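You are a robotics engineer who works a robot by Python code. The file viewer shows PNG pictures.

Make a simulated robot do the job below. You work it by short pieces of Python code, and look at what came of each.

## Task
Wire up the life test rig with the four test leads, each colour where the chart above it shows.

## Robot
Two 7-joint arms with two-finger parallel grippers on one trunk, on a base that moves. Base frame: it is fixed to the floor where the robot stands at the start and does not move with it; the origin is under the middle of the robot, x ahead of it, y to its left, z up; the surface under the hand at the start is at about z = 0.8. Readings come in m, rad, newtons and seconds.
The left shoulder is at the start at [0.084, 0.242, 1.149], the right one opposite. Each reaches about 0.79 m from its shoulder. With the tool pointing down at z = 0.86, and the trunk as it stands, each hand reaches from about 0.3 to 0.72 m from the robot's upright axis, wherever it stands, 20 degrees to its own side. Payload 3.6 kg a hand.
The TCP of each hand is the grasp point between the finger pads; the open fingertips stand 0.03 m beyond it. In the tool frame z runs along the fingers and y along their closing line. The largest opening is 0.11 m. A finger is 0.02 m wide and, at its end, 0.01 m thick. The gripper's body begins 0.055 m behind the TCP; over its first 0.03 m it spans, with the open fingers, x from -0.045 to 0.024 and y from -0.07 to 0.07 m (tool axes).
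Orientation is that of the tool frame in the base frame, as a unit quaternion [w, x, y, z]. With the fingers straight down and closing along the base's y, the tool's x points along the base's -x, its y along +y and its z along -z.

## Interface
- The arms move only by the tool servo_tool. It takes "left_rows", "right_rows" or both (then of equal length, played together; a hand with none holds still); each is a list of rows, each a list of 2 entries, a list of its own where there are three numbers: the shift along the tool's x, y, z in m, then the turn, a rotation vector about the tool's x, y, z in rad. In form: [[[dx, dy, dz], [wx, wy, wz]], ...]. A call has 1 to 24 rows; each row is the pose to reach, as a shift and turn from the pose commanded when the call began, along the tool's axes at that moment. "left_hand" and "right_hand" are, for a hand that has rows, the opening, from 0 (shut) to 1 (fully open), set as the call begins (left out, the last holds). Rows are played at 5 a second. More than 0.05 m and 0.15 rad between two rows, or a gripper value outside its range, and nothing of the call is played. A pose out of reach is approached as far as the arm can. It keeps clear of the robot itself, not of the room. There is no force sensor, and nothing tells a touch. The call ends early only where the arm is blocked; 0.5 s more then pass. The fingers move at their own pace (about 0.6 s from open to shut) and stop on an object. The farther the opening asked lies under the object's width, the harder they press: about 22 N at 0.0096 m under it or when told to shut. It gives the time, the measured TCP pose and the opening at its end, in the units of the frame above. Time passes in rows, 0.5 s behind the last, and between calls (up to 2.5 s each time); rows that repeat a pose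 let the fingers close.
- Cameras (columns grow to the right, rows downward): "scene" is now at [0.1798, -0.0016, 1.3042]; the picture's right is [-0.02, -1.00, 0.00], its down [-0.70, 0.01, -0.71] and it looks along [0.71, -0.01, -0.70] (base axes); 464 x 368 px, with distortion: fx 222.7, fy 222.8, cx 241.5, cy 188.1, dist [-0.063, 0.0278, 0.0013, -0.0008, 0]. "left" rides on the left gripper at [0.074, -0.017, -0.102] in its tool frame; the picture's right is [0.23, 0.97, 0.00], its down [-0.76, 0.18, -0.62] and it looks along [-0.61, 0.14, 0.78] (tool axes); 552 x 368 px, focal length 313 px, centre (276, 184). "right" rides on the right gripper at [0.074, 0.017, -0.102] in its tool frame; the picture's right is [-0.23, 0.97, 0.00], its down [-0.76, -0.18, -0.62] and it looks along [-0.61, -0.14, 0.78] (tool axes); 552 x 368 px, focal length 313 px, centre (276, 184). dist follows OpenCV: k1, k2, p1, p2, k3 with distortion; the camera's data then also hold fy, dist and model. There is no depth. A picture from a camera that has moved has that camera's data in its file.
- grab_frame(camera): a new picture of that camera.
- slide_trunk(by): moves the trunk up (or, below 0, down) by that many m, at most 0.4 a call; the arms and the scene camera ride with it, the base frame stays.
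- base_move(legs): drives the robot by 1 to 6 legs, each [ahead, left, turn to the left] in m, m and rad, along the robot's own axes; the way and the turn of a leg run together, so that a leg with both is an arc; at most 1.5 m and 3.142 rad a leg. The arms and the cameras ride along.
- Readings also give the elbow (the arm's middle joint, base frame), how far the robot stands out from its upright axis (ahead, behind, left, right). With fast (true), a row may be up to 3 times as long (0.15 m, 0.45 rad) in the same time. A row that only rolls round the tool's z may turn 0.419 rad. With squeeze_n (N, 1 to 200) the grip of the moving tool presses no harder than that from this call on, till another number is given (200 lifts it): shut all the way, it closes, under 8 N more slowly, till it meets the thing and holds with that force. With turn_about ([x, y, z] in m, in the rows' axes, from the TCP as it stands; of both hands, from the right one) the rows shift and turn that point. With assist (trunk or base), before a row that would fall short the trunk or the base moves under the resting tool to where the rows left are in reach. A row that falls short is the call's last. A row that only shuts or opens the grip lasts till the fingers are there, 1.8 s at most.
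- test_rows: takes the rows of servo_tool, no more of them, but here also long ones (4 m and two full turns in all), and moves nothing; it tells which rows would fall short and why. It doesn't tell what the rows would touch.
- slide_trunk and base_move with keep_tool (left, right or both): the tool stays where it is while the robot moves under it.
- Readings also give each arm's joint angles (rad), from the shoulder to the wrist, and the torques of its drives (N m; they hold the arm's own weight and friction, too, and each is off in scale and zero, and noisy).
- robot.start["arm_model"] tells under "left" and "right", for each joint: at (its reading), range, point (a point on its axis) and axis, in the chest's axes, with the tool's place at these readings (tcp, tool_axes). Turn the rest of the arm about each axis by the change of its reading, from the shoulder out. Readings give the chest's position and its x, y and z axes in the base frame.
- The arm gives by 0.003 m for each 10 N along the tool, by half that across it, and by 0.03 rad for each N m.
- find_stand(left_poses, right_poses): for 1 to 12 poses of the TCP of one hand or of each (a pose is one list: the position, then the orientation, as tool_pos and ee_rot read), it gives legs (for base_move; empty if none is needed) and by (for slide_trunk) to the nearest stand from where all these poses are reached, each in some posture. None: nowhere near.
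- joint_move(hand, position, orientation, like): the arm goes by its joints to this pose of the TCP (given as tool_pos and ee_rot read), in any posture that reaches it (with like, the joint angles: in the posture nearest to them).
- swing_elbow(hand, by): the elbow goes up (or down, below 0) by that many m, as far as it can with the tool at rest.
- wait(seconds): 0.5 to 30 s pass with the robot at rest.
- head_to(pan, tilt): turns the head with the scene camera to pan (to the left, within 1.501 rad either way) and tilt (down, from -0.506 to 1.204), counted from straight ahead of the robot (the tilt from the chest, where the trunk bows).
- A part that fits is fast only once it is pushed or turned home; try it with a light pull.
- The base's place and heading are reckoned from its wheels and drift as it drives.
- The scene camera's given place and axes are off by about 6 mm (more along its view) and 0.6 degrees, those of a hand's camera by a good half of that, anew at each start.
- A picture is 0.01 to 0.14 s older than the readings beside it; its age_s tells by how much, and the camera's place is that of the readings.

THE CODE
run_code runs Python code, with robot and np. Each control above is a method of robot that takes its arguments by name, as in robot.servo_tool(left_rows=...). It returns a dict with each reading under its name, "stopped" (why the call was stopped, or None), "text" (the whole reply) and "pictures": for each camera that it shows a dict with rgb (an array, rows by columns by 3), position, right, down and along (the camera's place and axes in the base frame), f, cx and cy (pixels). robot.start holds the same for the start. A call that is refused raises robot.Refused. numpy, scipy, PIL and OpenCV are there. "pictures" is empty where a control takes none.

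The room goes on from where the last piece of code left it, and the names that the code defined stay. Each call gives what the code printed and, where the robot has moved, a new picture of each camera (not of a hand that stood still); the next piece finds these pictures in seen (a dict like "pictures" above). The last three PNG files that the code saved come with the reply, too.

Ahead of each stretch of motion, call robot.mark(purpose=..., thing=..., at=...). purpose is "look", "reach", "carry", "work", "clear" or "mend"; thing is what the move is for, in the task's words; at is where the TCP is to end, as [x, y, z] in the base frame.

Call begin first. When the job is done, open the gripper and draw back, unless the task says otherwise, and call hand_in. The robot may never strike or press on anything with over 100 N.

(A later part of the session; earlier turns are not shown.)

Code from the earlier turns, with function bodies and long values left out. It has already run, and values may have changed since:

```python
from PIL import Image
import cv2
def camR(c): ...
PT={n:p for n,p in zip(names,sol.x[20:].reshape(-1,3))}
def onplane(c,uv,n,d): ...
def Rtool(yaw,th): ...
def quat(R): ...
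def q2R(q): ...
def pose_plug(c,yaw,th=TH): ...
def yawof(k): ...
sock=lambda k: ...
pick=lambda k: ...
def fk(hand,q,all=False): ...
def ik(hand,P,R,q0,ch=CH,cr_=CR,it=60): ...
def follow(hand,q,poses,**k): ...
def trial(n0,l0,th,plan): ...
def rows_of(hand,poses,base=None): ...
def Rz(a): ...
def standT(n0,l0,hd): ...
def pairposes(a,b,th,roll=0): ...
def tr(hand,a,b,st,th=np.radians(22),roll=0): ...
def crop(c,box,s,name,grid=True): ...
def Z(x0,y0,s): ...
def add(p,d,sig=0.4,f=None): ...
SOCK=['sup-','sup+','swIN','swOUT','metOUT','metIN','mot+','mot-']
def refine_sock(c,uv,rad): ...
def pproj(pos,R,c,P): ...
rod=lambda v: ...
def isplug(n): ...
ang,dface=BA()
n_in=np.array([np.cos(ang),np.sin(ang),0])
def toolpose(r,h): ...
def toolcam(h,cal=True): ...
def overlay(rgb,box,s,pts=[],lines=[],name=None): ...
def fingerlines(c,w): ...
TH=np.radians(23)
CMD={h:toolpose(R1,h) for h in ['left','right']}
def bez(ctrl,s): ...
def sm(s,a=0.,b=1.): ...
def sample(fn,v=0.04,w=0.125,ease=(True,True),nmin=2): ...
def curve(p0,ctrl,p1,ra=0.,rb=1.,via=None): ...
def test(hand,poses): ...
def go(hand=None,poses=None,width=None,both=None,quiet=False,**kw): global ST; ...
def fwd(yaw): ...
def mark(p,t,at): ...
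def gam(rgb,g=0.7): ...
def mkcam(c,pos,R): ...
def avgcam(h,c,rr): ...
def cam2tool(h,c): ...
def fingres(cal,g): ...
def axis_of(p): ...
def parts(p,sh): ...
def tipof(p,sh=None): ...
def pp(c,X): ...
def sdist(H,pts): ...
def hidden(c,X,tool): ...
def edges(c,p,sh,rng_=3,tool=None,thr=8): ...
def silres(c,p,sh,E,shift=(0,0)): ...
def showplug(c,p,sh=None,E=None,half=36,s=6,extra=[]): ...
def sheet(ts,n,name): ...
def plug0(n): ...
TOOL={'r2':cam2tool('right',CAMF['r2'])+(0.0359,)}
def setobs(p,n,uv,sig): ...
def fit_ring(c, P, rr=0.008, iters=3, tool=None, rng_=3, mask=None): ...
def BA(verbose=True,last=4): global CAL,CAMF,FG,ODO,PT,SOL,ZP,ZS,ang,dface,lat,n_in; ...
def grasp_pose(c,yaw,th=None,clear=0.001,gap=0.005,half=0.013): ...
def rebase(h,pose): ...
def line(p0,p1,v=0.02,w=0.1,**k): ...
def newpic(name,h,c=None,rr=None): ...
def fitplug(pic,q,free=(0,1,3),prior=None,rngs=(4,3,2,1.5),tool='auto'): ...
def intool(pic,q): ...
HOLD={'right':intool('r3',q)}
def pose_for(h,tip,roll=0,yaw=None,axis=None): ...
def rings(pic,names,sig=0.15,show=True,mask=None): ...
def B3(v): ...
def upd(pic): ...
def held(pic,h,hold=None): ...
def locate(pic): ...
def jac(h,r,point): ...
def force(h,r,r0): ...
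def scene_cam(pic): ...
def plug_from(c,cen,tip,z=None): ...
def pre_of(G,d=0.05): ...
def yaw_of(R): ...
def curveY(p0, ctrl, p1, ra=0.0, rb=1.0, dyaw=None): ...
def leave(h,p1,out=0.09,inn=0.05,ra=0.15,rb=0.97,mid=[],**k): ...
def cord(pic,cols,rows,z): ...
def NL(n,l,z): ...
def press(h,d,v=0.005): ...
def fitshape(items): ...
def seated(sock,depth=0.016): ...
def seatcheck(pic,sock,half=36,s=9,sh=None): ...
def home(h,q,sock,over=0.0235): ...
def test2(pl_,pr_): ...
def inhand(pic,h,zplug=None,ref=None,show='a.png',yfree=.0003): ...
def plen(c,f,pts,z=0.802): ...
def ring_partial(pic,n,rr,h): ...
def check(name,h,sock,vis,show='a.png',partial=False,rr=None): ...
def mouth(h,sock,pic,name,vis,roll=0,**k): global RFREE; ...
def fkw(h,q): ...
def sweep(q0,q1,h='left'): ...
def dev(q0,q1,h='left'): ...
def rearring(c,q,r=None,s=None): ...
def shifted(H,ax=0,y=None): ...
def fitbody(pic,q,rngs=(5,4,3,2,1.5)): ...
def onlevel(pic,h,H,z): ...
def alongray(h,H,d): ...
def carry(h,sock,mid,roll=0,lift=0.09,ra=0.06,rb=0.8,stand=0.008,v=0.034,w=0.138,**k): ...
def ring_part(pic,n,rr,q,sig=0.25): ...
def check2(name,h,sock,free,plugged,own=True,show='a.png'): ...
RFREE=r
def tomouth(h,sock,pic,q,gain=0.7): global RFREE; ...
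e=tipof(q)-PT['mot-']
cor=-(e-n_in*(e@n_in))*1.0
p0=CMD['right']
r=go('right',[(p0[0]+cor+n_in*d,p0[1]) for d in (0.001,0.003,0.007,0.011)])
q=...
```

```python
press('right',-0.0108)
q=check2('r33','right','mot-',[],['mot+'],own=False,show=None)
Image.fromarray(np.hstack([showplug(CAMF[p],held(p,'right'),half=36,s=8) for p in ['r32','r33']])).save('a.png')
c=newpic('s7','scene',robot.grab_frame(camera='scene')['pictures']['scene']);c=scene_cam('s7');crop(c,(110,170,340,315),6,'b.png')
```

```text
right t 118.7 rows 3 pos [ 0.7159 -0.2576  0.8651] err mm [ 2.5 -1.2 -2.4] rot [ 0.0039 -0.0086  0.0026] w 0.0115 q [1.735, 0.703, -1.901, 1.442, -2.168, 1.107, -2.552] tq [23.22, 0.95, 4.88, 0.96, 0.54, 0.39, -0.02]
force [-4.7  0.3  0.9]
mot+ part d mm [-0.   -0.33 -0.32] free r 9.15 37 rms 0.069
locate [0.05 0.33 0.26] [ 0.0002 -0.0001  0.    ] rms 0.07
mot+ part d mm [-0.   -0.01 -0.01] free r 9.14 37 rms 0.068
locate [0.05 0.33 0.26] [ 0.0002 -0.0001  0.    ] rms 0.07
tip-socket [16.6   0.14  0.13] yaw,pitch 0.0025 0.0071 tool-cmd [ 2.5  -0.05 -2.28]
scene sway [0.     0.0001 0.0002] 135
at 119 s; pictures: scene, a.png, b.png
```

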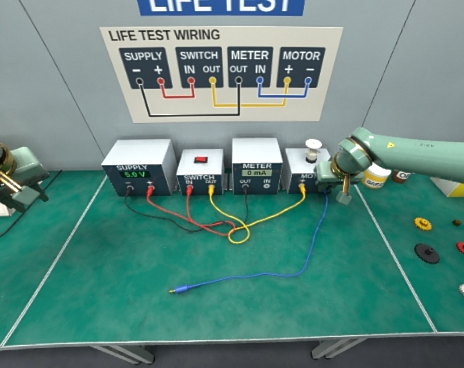

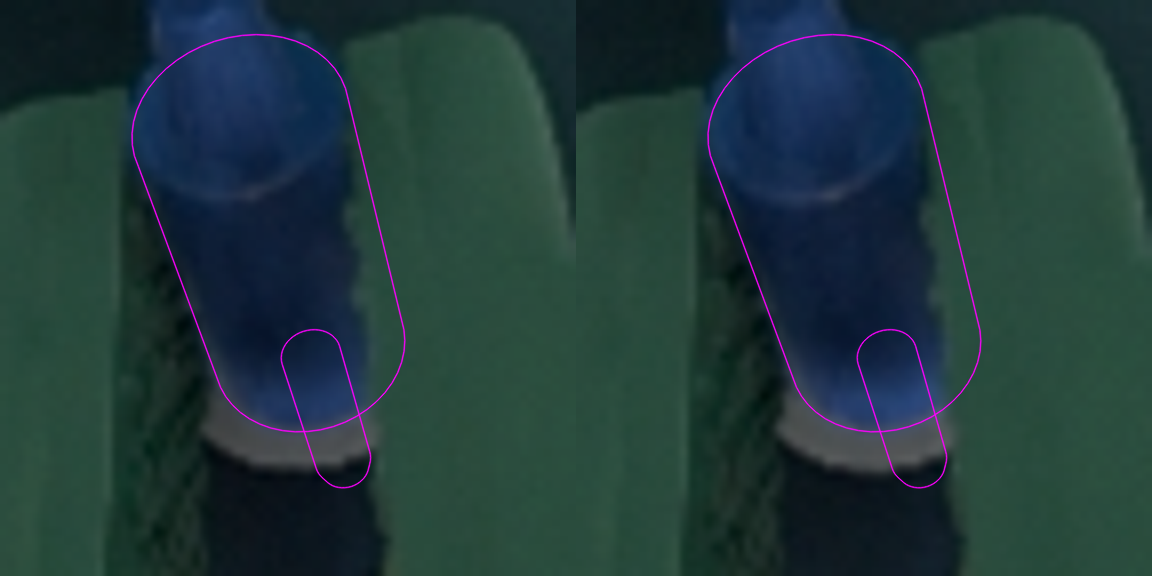

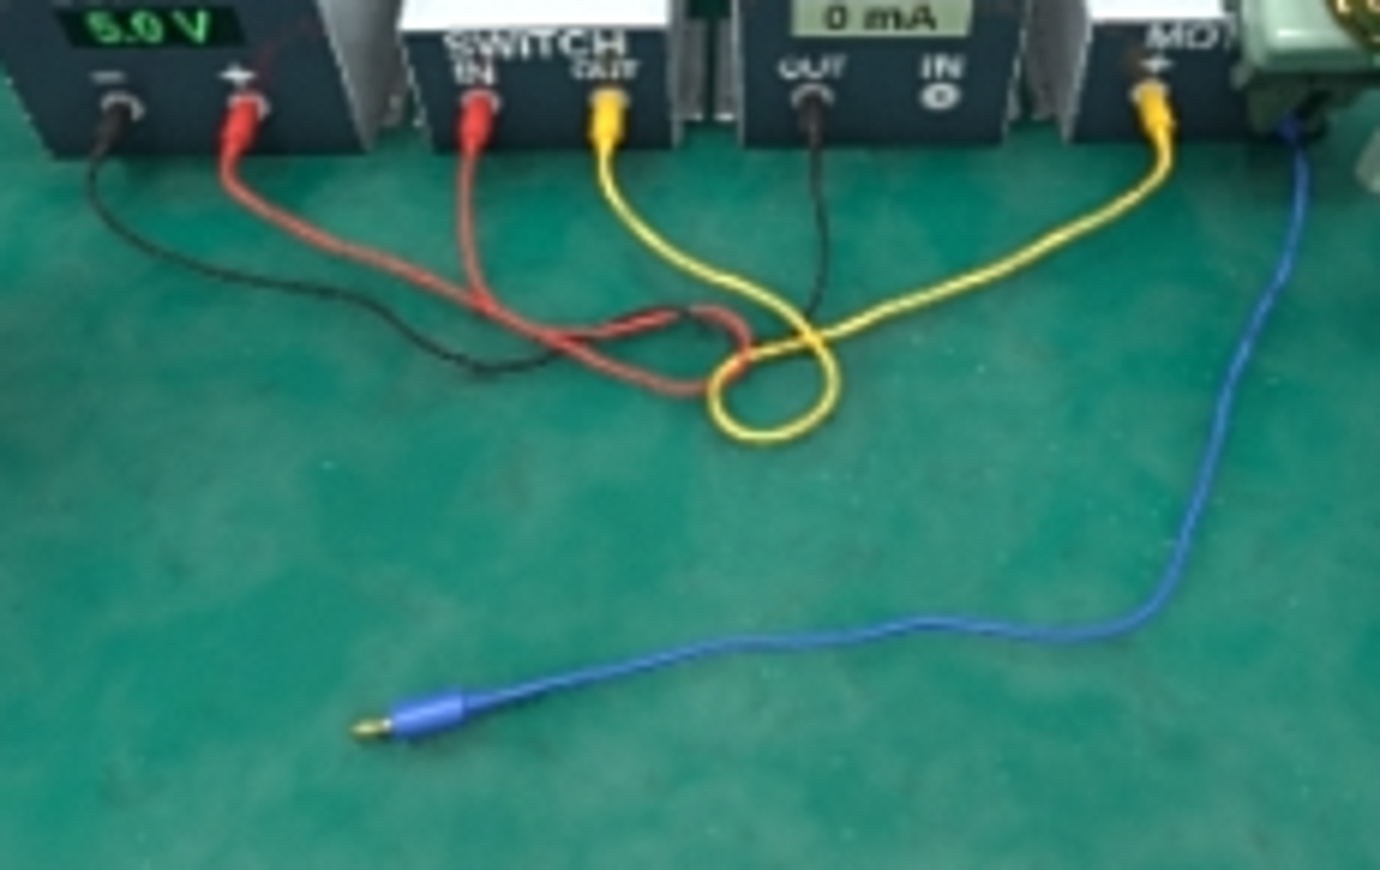

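```python
Zs=Z(110,170,6);qu1=plug_from(c,Zs(428,712),Zs(351,733))
G=grasp_pose(qu1[:3],qu1[3]);pre=pre_of(G)
rpark=(NL(0.63,-0.15,0.99),Rtool(ang,TH))
pr_=leave('right',rpark,out=0.12,inn=0)
pl_=sample(curveY(CMD['left'],[pre[0]-G[1][:,2]*0.09],pre,0,0.95),v=0.04,w=0.13)
print(len(pl_),len(pr_),test2(pl_+[G,(NL(.58,.2,.94),Rtool(ang+1.0,TH)),pose_for('left',PT['metIN']-n_in*.04),pose_for('left',PT['metIN']+n_in*.025)],pr_))
mark('clear','blue test lead',rpark[0])
go('right',[CMD['right']],0.03)
mark('reach','blue test lead',G[0])
r=go(both={'left':(pl_,None),'right':(pr_,None)})
c=newpic('l22','left',robot.grab_frame(camera='left')['pictures']['left'])
q,E_=fitbody('l22',qu1,rngs=(7,5,4,3,2,1.5));print(B3(q[:3]-qu1[:3]),q[3]-qu1[3]);Image.fromarray(showplug(c,q,E=E_,half=50,s=7,extra=[rearring(c,q)])).save('a.png')
```

```text
len 0.0279 yaw rel 105.1 [497.6  324.14 805.54]
14 8 every row is in reach
right t 119.3 rows 1 pos [ 0.7127 -0.2576  0.8653] err mm [-0.7 -1.2 -2.2] rot [ 0.0043 -0.0086  0.0007] w 0.0306 q [1.737, 0.71, -1.902, 1.456, -2.173, 1.107, -2.543] tq [24.69, -0.69, 5.28, -0.35, -0.01, -0.09, -0.1]
left t 122.6 rows 14 pos [0.565  0.1503 0.8782] err mm [-0.2  0.5  0.6] rot [ 0.0003 -0.0003  0.0025] w 0.0299 q [1.695, 0.29, -1.827, 1.881, -2.318, 2.121, -0.428] tq [11.74, 0.09, 5.82, -0.75, 0.09, 0.25, 0.14]
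right t 122.6 rows 14 pos [ 0.5668 -0.3107  0.9867] err mm [-1.8 -0.7 -3.3] rot [ 0.0046 -0.0015  0.0003] w 0.0306 q [2.1, 1.243, -1.941, 2.033, -2.19, 1.424, -2.71] tq [16.24, -3.89, 5.38, -0.81, -0.15, -0.12, -0.06]
fit [0.5649 0.1842 0.8055 1.5592 0.    ] bloom -0.43 rms 1.11
[-0.82  1.84  0.  ] -0.010498943006244543
at 123 s; pictures: scene, right, left, a.png
```

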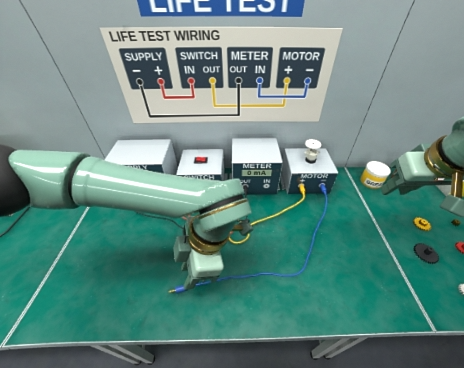

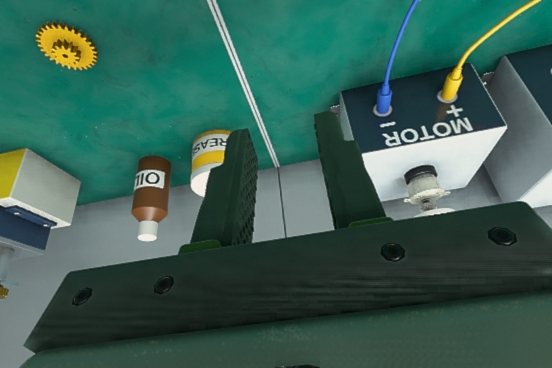

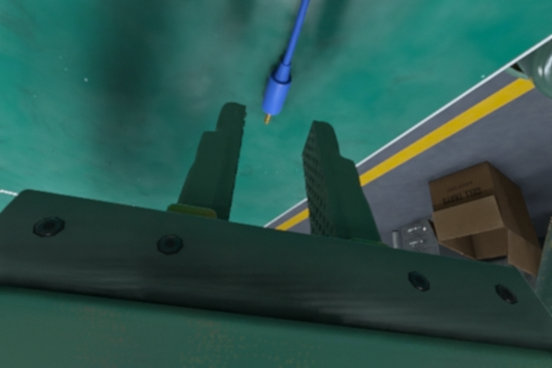

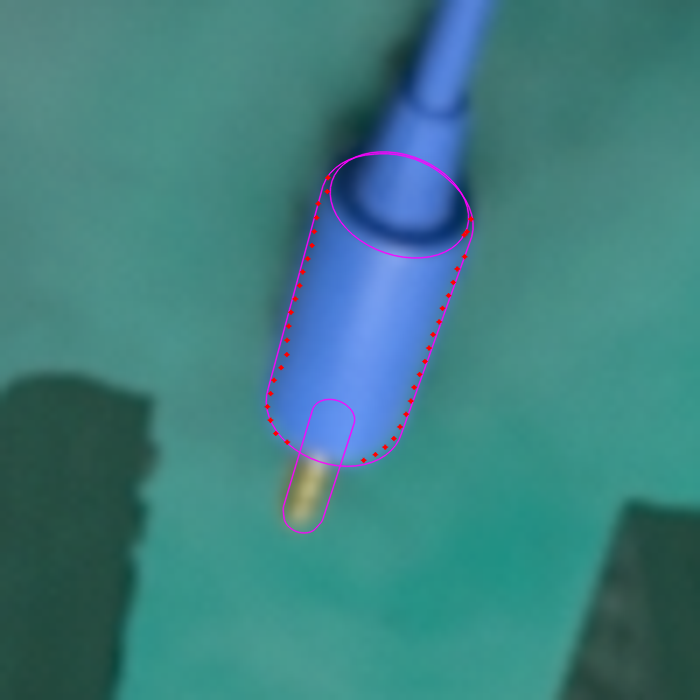

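```python
newpic('r34','right')
qu1=q;qu1[:3]-=axis_of(q)*0.0005
rebase('left',TOOL['l22'][:2])
G=grasp_pose(qu1[:3],qu1[3],clear=0.0007,gap=0.005);print(G[0]);ps=line(CMD['left'],G,v=0.022)
go('left',ps)
r=go('left',[G],0.0)
c=newpic('l23','left',robot.grab_frame(camera='left')['pictures']['left']);print(TOOL['l23'][0])
HL3=HOLD['left']
H=onlevel('l23','left',HL3,ZP+0.0009);print(H)
ts=[]
for p,Hh in [('l17',HL3),('l23',H)]:
    q=held(p,'left',Hh);ts.append(showplug(dict(CAMF[p],rgb=gam(CAMF[p]['rgb'],.8)),q,half=36,s=9,extra=[rearring(CAMF[p],q)]))
sheet(ts,2,'a.png')
```

```text
rebase [0.5 1.2 0.8] [ 0.0009 -0.0009  0.0022]
[0.5647 0.1708 0.8313]
left t 123.9 rows 5 pos [0.5662 0.1686 0.8316] err mm [ 1.5 -2.2  0.3] rot [ 0.0028 -0.0011  0.0028] w 0.0299 q [1.611, 0.326, -1.89, 1.88, -2.382, 2.033, -0.398] tq [11.4, -0.18, 5.09, -0.67, 0.11, 0.03, 0.13]
left t 124.5 rows 1 pos [0.5647 0.1704 0.8323] err mm [-0.  -0.4  1. ] rot [ 0.0017  0.0017 -0.0039] w 0.0116 q [1.613, 0.325, -1.892, 1.883, -2.384, 2.033, -0.4] tq [11.67, 0.12, 5.03, -0.25, 0.06, 0.29, 0.12]
[0.5645 0.1698 0.8325]
(array([-0.002 ,  0.0002,  0.0292]), array([-0.9198,  0.    ,  0.3923]), array([-0.0286,  0.0002,  0.0406]))
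at 125 s; pictures: scene, left, a.png
```

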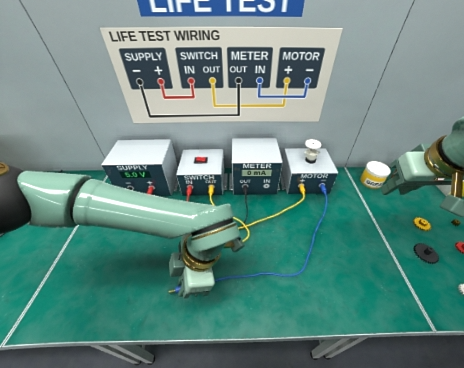

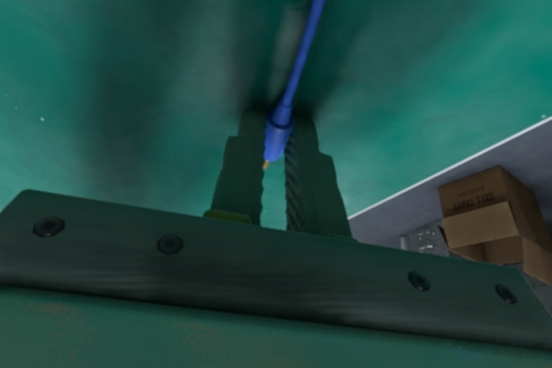

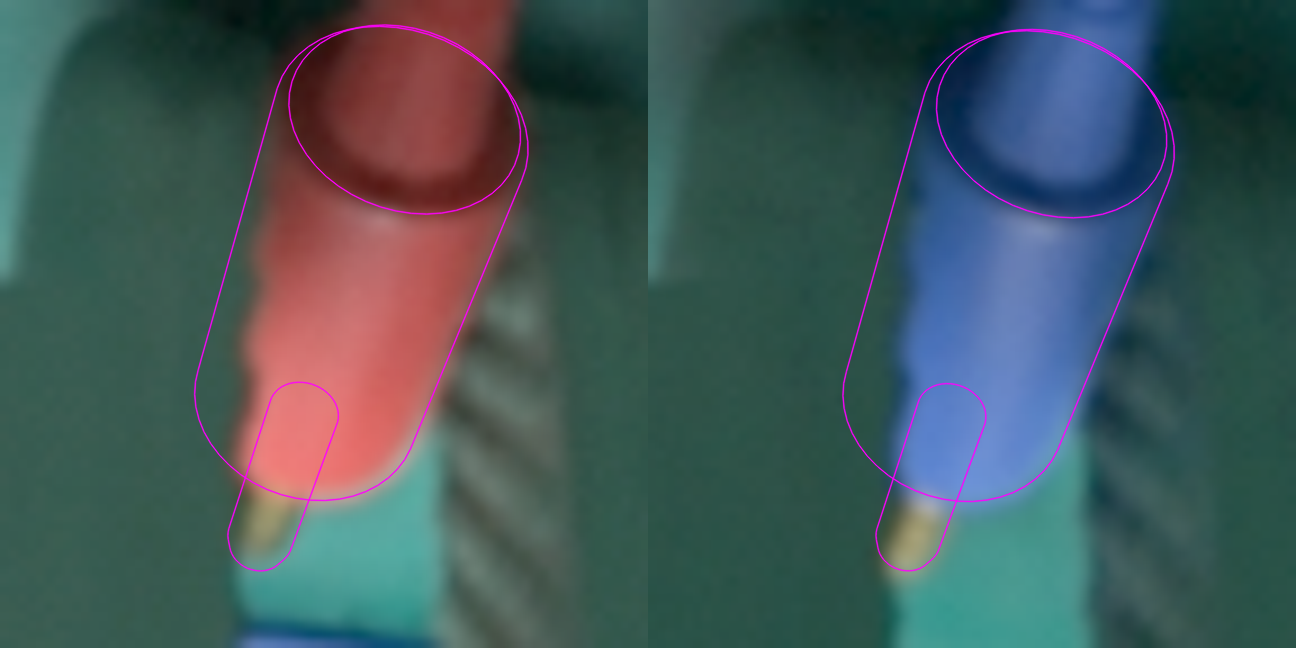

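```python
HOLD['left']=shifted(H,0.0007)
rebase('left',TOOL['l23'][:2])
ps=carry('left','metIN',[NL(0.52,0.2,0.95),NL(0.60,0.10,0.94)],lift=0.08,ra=0.04,rb=0.8);t=test('left',ps+[pose_for('left',PT['metIN']+n_in*.025)]);print(len(ps),t)
print(np.array([np.r_[B3(p[0]),np.degrees(yaw_of(p[1])-ang)] for p in ps]).round()[::2])
if t.startswith('every'):
    mark('carry','blue test lead',pose_for('left',PT['metIN']+n_in*0.016)[0])
    r=go('left',ps);RFREE=r
    q=check2('l24','left','metIN',[],['metOUT','mot+'])
```

```text
rebase [-0.2 -1.   1.2] [ 0.0018  0.0006 -0.0048]
18 every row is in reach
[[500. 311. 841. 104.]
 [508. 284. 889.  94.]
 [528. 239. 913.  79.]
 [553. 200. 921.  63.]
 [581. 166. 920.  48.]
 [612. 140. 911.  32.]
 [645. 121. 897.  17.]
 [686. 111. 878.   1.]
 [727. 110. 866.  -0.]]
left t 128.5 rows 18 pos [ 0.7386 -0.0866  0.8639] err mm [ 2.7 -0.  -1.6] rot [-0.0067  0.0037 -0.0002] w 0.0116 q [1.677, -0.237, -1.908, 0.84, -2.162, 1.306, -2.299] tq [14.52, -0.37, 4.21, -2.77, -0.13, -0.32, 0.14]
metOUT part d mm [-0.   -1.1   1.14] free r 9.23 19 rms 0.085
mot+ part d mm [-0.    0.04  0.75] free r 9.18 38 rms 0.092
metIN part d mm [ 0.   -0.37  0.88] free r 9.4 17 rms 0.037
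locate [-0.95  0.34 -0.35] [-0.0006  0.0005  0.0015] rms 0.56
metOUT part d mm [-0.   -0.16  0.16] free r 9.28 18 rms 0.067
mot+ part d mm [-0.    0.01  0.03] free r 9.22 38 rms 0.068
metIN part d mm [ 0.    0.17 -0.04] free r 9.37 17 rms 0.036
locate [-0.97  0.31 -0.38] [-0.0005  0.0005  0.0016] rms 0.66
tip-socket [-7.54  0.96 -1.89] yaw,pitch 0.0009 -0.0022 tool-cmd [ 0.52  1.14 -1.8 ]
at 128 s; pictures: scene, left, a.png
```

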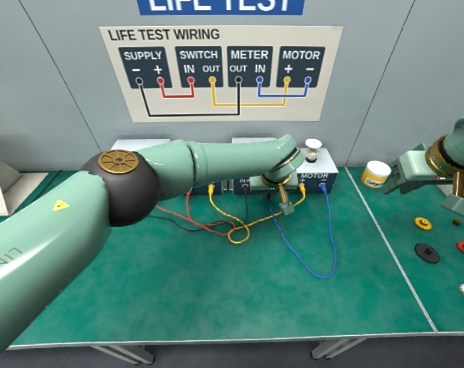

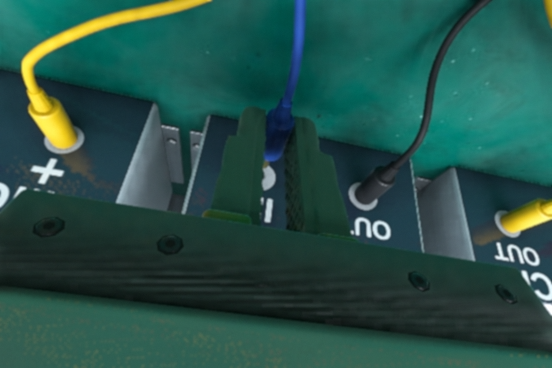

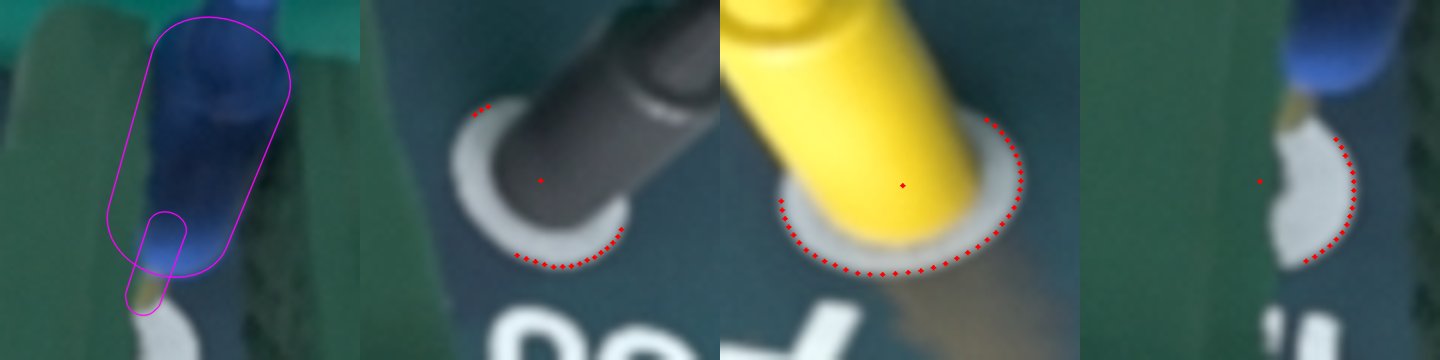

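```python
mark('work','blue test lead',pose_for('left',PT['metIN']+n_in*0.016)[0])
tomouth('left','metIN','l24',q,gain=0.9)
q=check2('l25','left','metIN',[],['metOUT','mot+'])
```

```text
left t 129.3 rows 2 pos [ 0.7414 -0.0882  0.8653] err mm [ 1.3  0.4 -1.9] rot [-0.0074  0.0042  0.0039] w 0.0116 q [1.672, -0.255, -1.902, 0.792, -2.15, 1.302, -2.328] tq [14.73, -0.26, 3.83, -2.42, -0.17, -0.3, 0.11]
metOUT part d mm [-0.   -0.21  1.45] free r 9.31 37 rms 0.064
mot+ part d mm [-0.    0.16  1.05] free r 9.19 37 rms 0.084
metIN part d mm [0.   0.17 1.16] free r 9.43 17 rms 0.04
locate [-0.3  -0.14 -1.01] [-0.0006  0.0006  0.0014] rms 0.5
metOUT part d mm [-0.   -0.12  0.14] free r 9.32 37 rms 0.063
mot+ part d mm [-0.   -0.04  0.  ] free r 9.21 38 rms 0.072
metIN part d mm [ 0.    0.15 -0.06] free r 9.47 17 rms 0.051
locate [-0.31 -0.16 -1.01] [-0.0005  0.0006  0.0016] rms 0.6
tip-socket [-2.37  0.12 -0.61] yaw,pitch 0.0047 -0.0026 tool-cmd [ 1.16  1.01 -2.2 ]
at 129 s; pictures: scene, left, a.png
```

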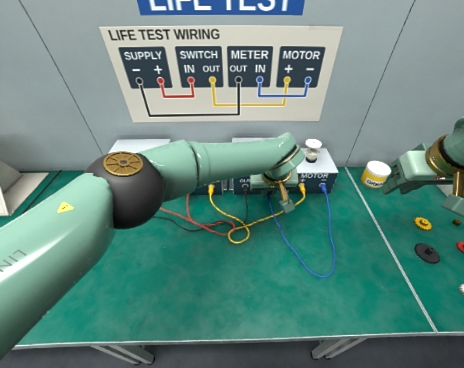

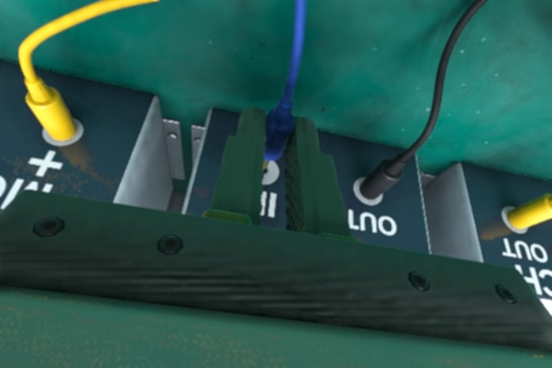

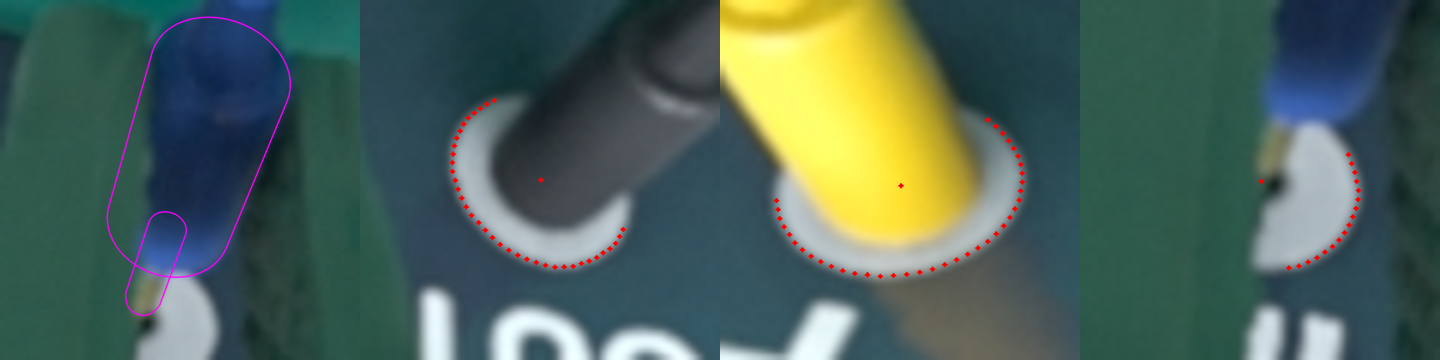

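```python
print(test('left',[(CMD['left'][0]+n_in*0.027,CMD['left'][1])]))
home('left',q,'metIN',over=0.024)
q=check2('l26','left','metIN',[],['metOUT','mot+'],own=False,show=None)
Image.fromarray(np.hstack([showplug(CAMF[p],held(p,'left'),half=36,s=8) for p in ['l20','l26']])).save('a.png')
```

```text
every row is in reach
left t 131.1 rows 8 pos [ 0.7606 -0.0942  0.8653] err mm [-4.9  1.4 -2.4] rot [0.0011 0.0178 0.0115] w 0.0116 q [1.618, -0.372, -1.878, 0.478, -2.08, 1.295, -2.536] tq [18.95, 0.14, 3.06, -3.78, -1.06, -3.25, 0.11]
force [14.6 -8.1 -2.4]
metOUT part d mm [-0.   -0.33  0.14] free r 9.29 37 rms 0.043
mot+ part d mm [-0.   -1.12 -0.19] free r 9.21 38 rms 0.076
locate [ 0.55  0.62 -0.4 ] [-0.0007  0.0001  0.0012] rms 0.2
metOUT part d mm [-0.    0.02  0.02] free r 9.27 37 rms 0.048
mot+ part d mm [-0.   -0.08 -0.06] free r 9.17 39 rms 0.103
locate [ 0.61  0.63 -0.41] [-0.0007  0.0001  0.0012] rms 0.2
tip-socket [17.56  0.39 -0.86] yaw,pitch 0.0118 -0.0164 tool-cmd [-4.91  1.   -2.35]
at 131 s; pictures: scene, left, a.png
```

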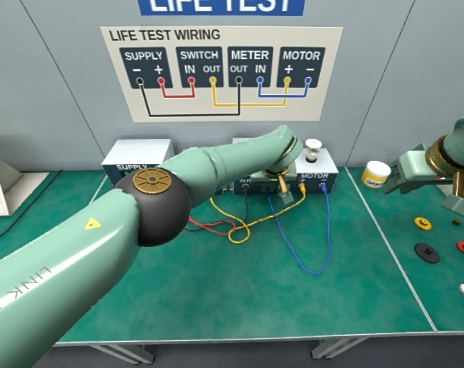

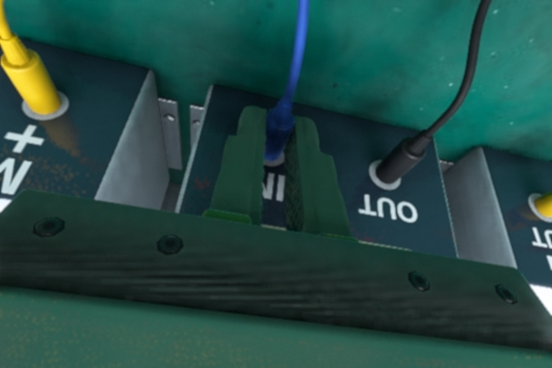

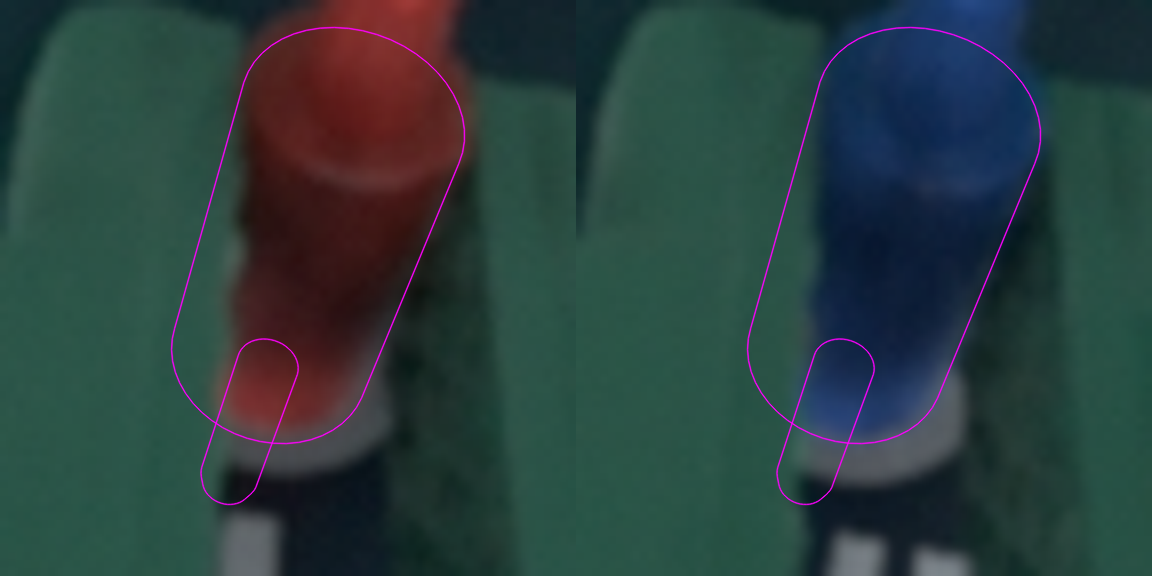

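```python
press('left',-0.0093)
q=check2('l27','left','metIN',[],['metOUT','mot+'],own=False,show=None)
Image.fromarray(np.hstack([showplug(CAMF[p],held(p,'left'),half=36,s=8) for p in ['l26','l27']])).save('a.png')
lend=(NL(0.56,0.36,1.02),Rtool(ang-0.1,np.radians(15)))
pl_=leave('left',lend,out=0.16,inn=0);print(len(pl_),test('left',pl_))
t=toolcam('left');cc=mkcam(t,lend[0]+lend[1]@t['position'],lend[1]@camR(t));print({k:pp(cc,PT[k])[0].round() for k in SOCK})
```

```text
left t 131.9 rows 2 pos [ 0.7612 -0.0944  0.8656] err mm [ 4.7 -1.2 -2.1] rot [-0.0049 -0.0064  0.0047] w 0.0116 q [1.641, -0.321, -1.894, 0.606, -2.114, 1.281, -2.445] tq [13.74, -2.1, 3.85, -0.81, 0.6, 0.69, 0.08]
force [-7.   1.3  1.9]
metOUT part d mm [-0.   -1.1   1.49] free r 9.24 38 rms 0.067
mot+ part d mm [-0.   -0.53  1.12] free r 9.14 37 rms 0.107
locate [-0.46  0.74 -0.98] [-0.0007  0.0005  0.0012] rms 0.24
metOUT part d mm [-0.   -0.06  0.12] free r 9.27 37 rms 0.055
mot+ part d mm [-0.   -0.04  0.03] free r 9.17 38 rms 0.095
locate [-0.47  0.76 -1.02] [-0.0007  0.0005  0.0012] rms 0.25
tip-socket [17.65  0.4  -0.53] yaw,pitch 0.005 0.0066 tool-cmd [ 3.87  1.27 -3.01]
12 every row is in reach
{'sup-': array([379., 184.]), 'sup+': array([333., 178.]), 'swIN': array([247., 168.]), 'swOUT': array([197., 162.]), 'metOUT': array([118., 152.]), 'metIN': array([ 67., 146.]), 'mot+': array([-21., 135.]), 'mot-': array([-75., 129.])}
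at 132 s; pictures: scene, a.png
```

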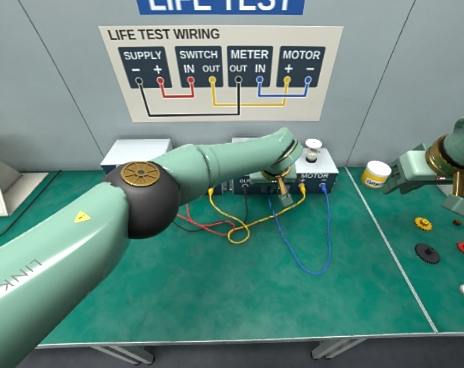

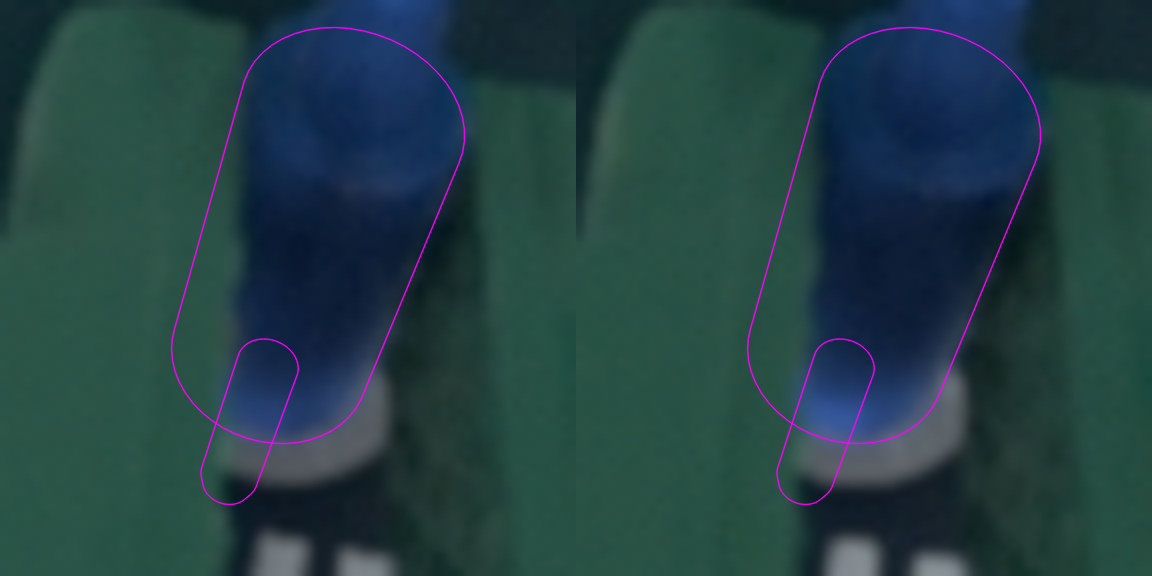

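```python
lend=(NL(0.55,0.42,1.03),Rtool(ang-0.25,np.radians(15)))
p0=CMD['left'];out_=(p0[0]-p0[1][:,2]*0.055-n_in*0.005,p0[1])
ps1=line(p0,out_,v=0.025,ease=(True,False))
ps2=sample(curveY(out_,[out_[0]-p0[1][:,2]*0.07-n_in*0.03],lend,0,1),v=0.04,w=0.13,ease=(False,True));print(test('left',ps1+ps2))
mark('clear','blue test lead',lend[0])
go('left',[p0],0.03)
go('left',ps1)
r=go(both={'left':(ps2,0.11),'right':([CMD['right']],0.11)})
```

```text
every row is in reach
left t 132.6 rows 1 pos [ 0.7572 -0.0941  0.8653] err mm [ 0.7 -0.9 -2.4] rot [-0.005   0.0015  0.0002] w 0.0305 q [1.642, -0.321, -1.892, 0.613, -2.11, 1.29, -2.445] tq [15.24, -0.32, 3.38, -2.86, -0.08, -0.14, 0.08]
left t 133.9 rows 4 pos [ 0.7301 -0.0858  0.9169] err mm [-0.8  0.4 -1.3] rot [-0.0041 -0.0006  0.0046] w 0.0305 q [1.801, -0.202, -1.888, 0.955, -2.124, 1.389, -2.292] tq [14.14, 0.34, 5.01, -3.38, -0.08, -0.14, 0.1]
left t 136.6 rows 12 pos [0.6409 0.2622 1.0282] err mm [-0.   1.2 -1.8] rot [-0.0086  0.0048  0.0002] w 0.11 q [2.262, 1.023, -1.911, 2.272, -1.988, 1.58, -2.632] tq [9.4, -2.09, 5.27, -3.28, -0.07, -0.1, 0.13]
right t 136.6 rows 12 pos [ 0.5682 -0.3111  0.9867] err mm [-0.4 -1.1 -3.3] rot [ 0.0044 -0.0034  0.0003] w 0.11 q [2.107, 1.246, -1.936, 2.032, -2.183, 1.431, -2.719] tq [16.01, -4.56, 5.42, -0.47, -0.18, -0.13, 0.01]
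at 137 s; pictures: scene, right, left
```

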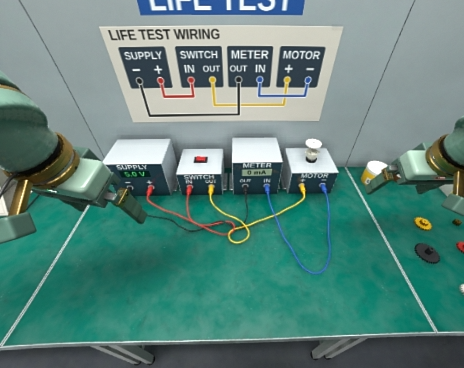

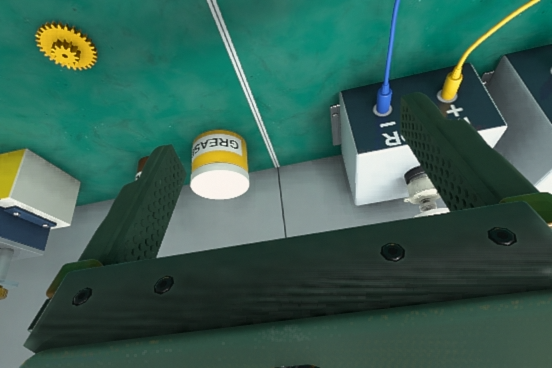

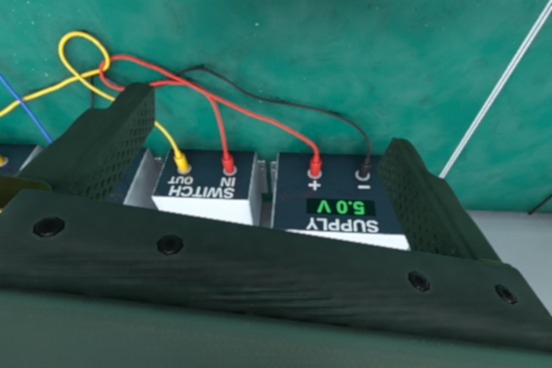

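```python
newpic('lF','left');newpic('rF','right');newpic('sF','scene');scene_cam('sF')
ts=[]
for p,s_,hf in [('lF','sup-',16),('lF','sup+',16),('lF','swIN',16),('lF','swOUT',16),('sF','metOUT',10),('sF','metIN',10),('rF','mot+',20),('rF','mot-',20)]:
    t=showplug(CAMF[p],seated(s_),half=hf,s=320//(2*hf));cv2.putText(t,s_,(4,18),0,.6,(255,255,0),2);ts.append(t)
sheet(ts,4,'a.png')
Image.fromarray(np.vstack([overlay(CAMF['s1']['rgb'],(95,130,345,205),5),overlay(CAMF['sF']['rgb'],(95,130,345,280),5)])).save('b.png')
```

```text
scene sway [ 0.      0.0019 -0.0003] 128
at 137 s; pictures: a.png, b.png
```

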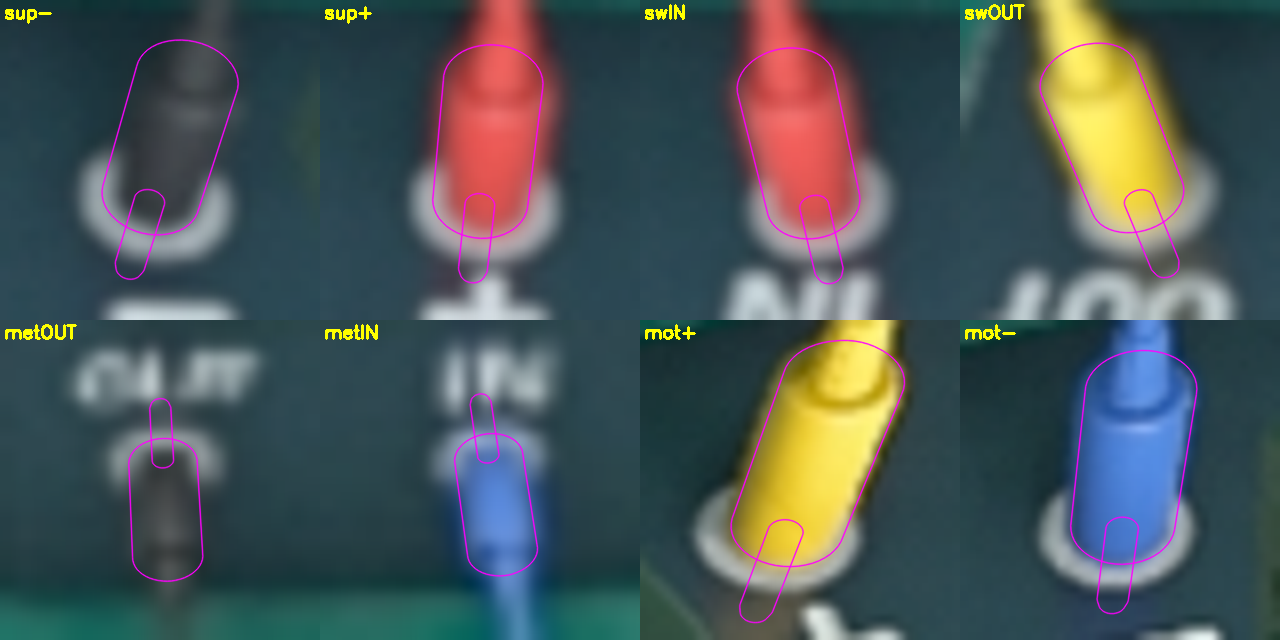

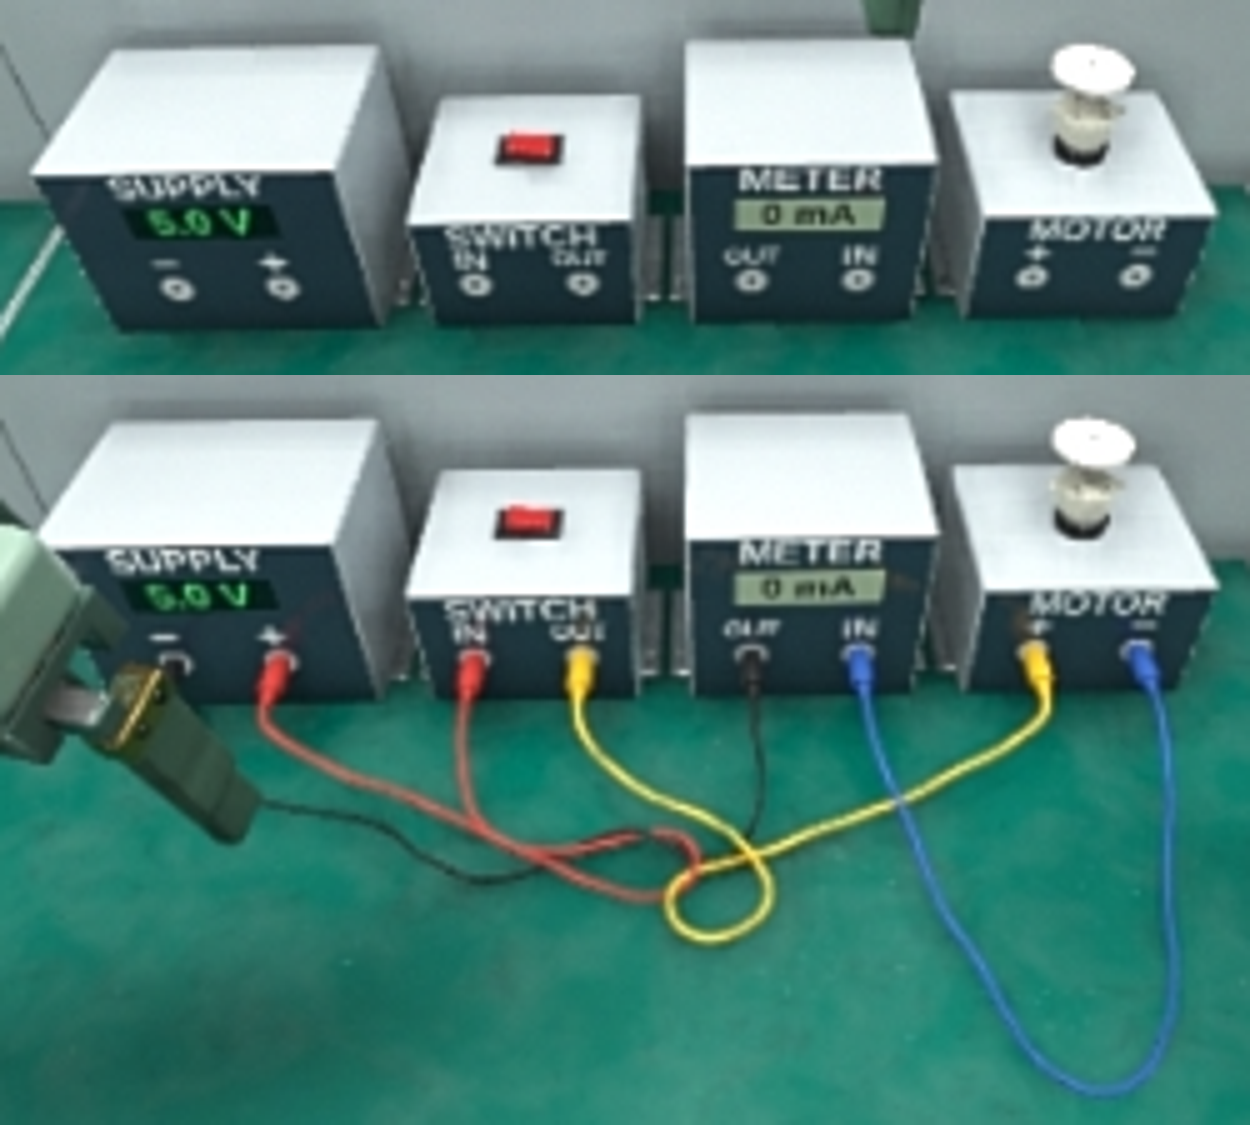

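Request:
hand_in()

```text
Handed in.
```

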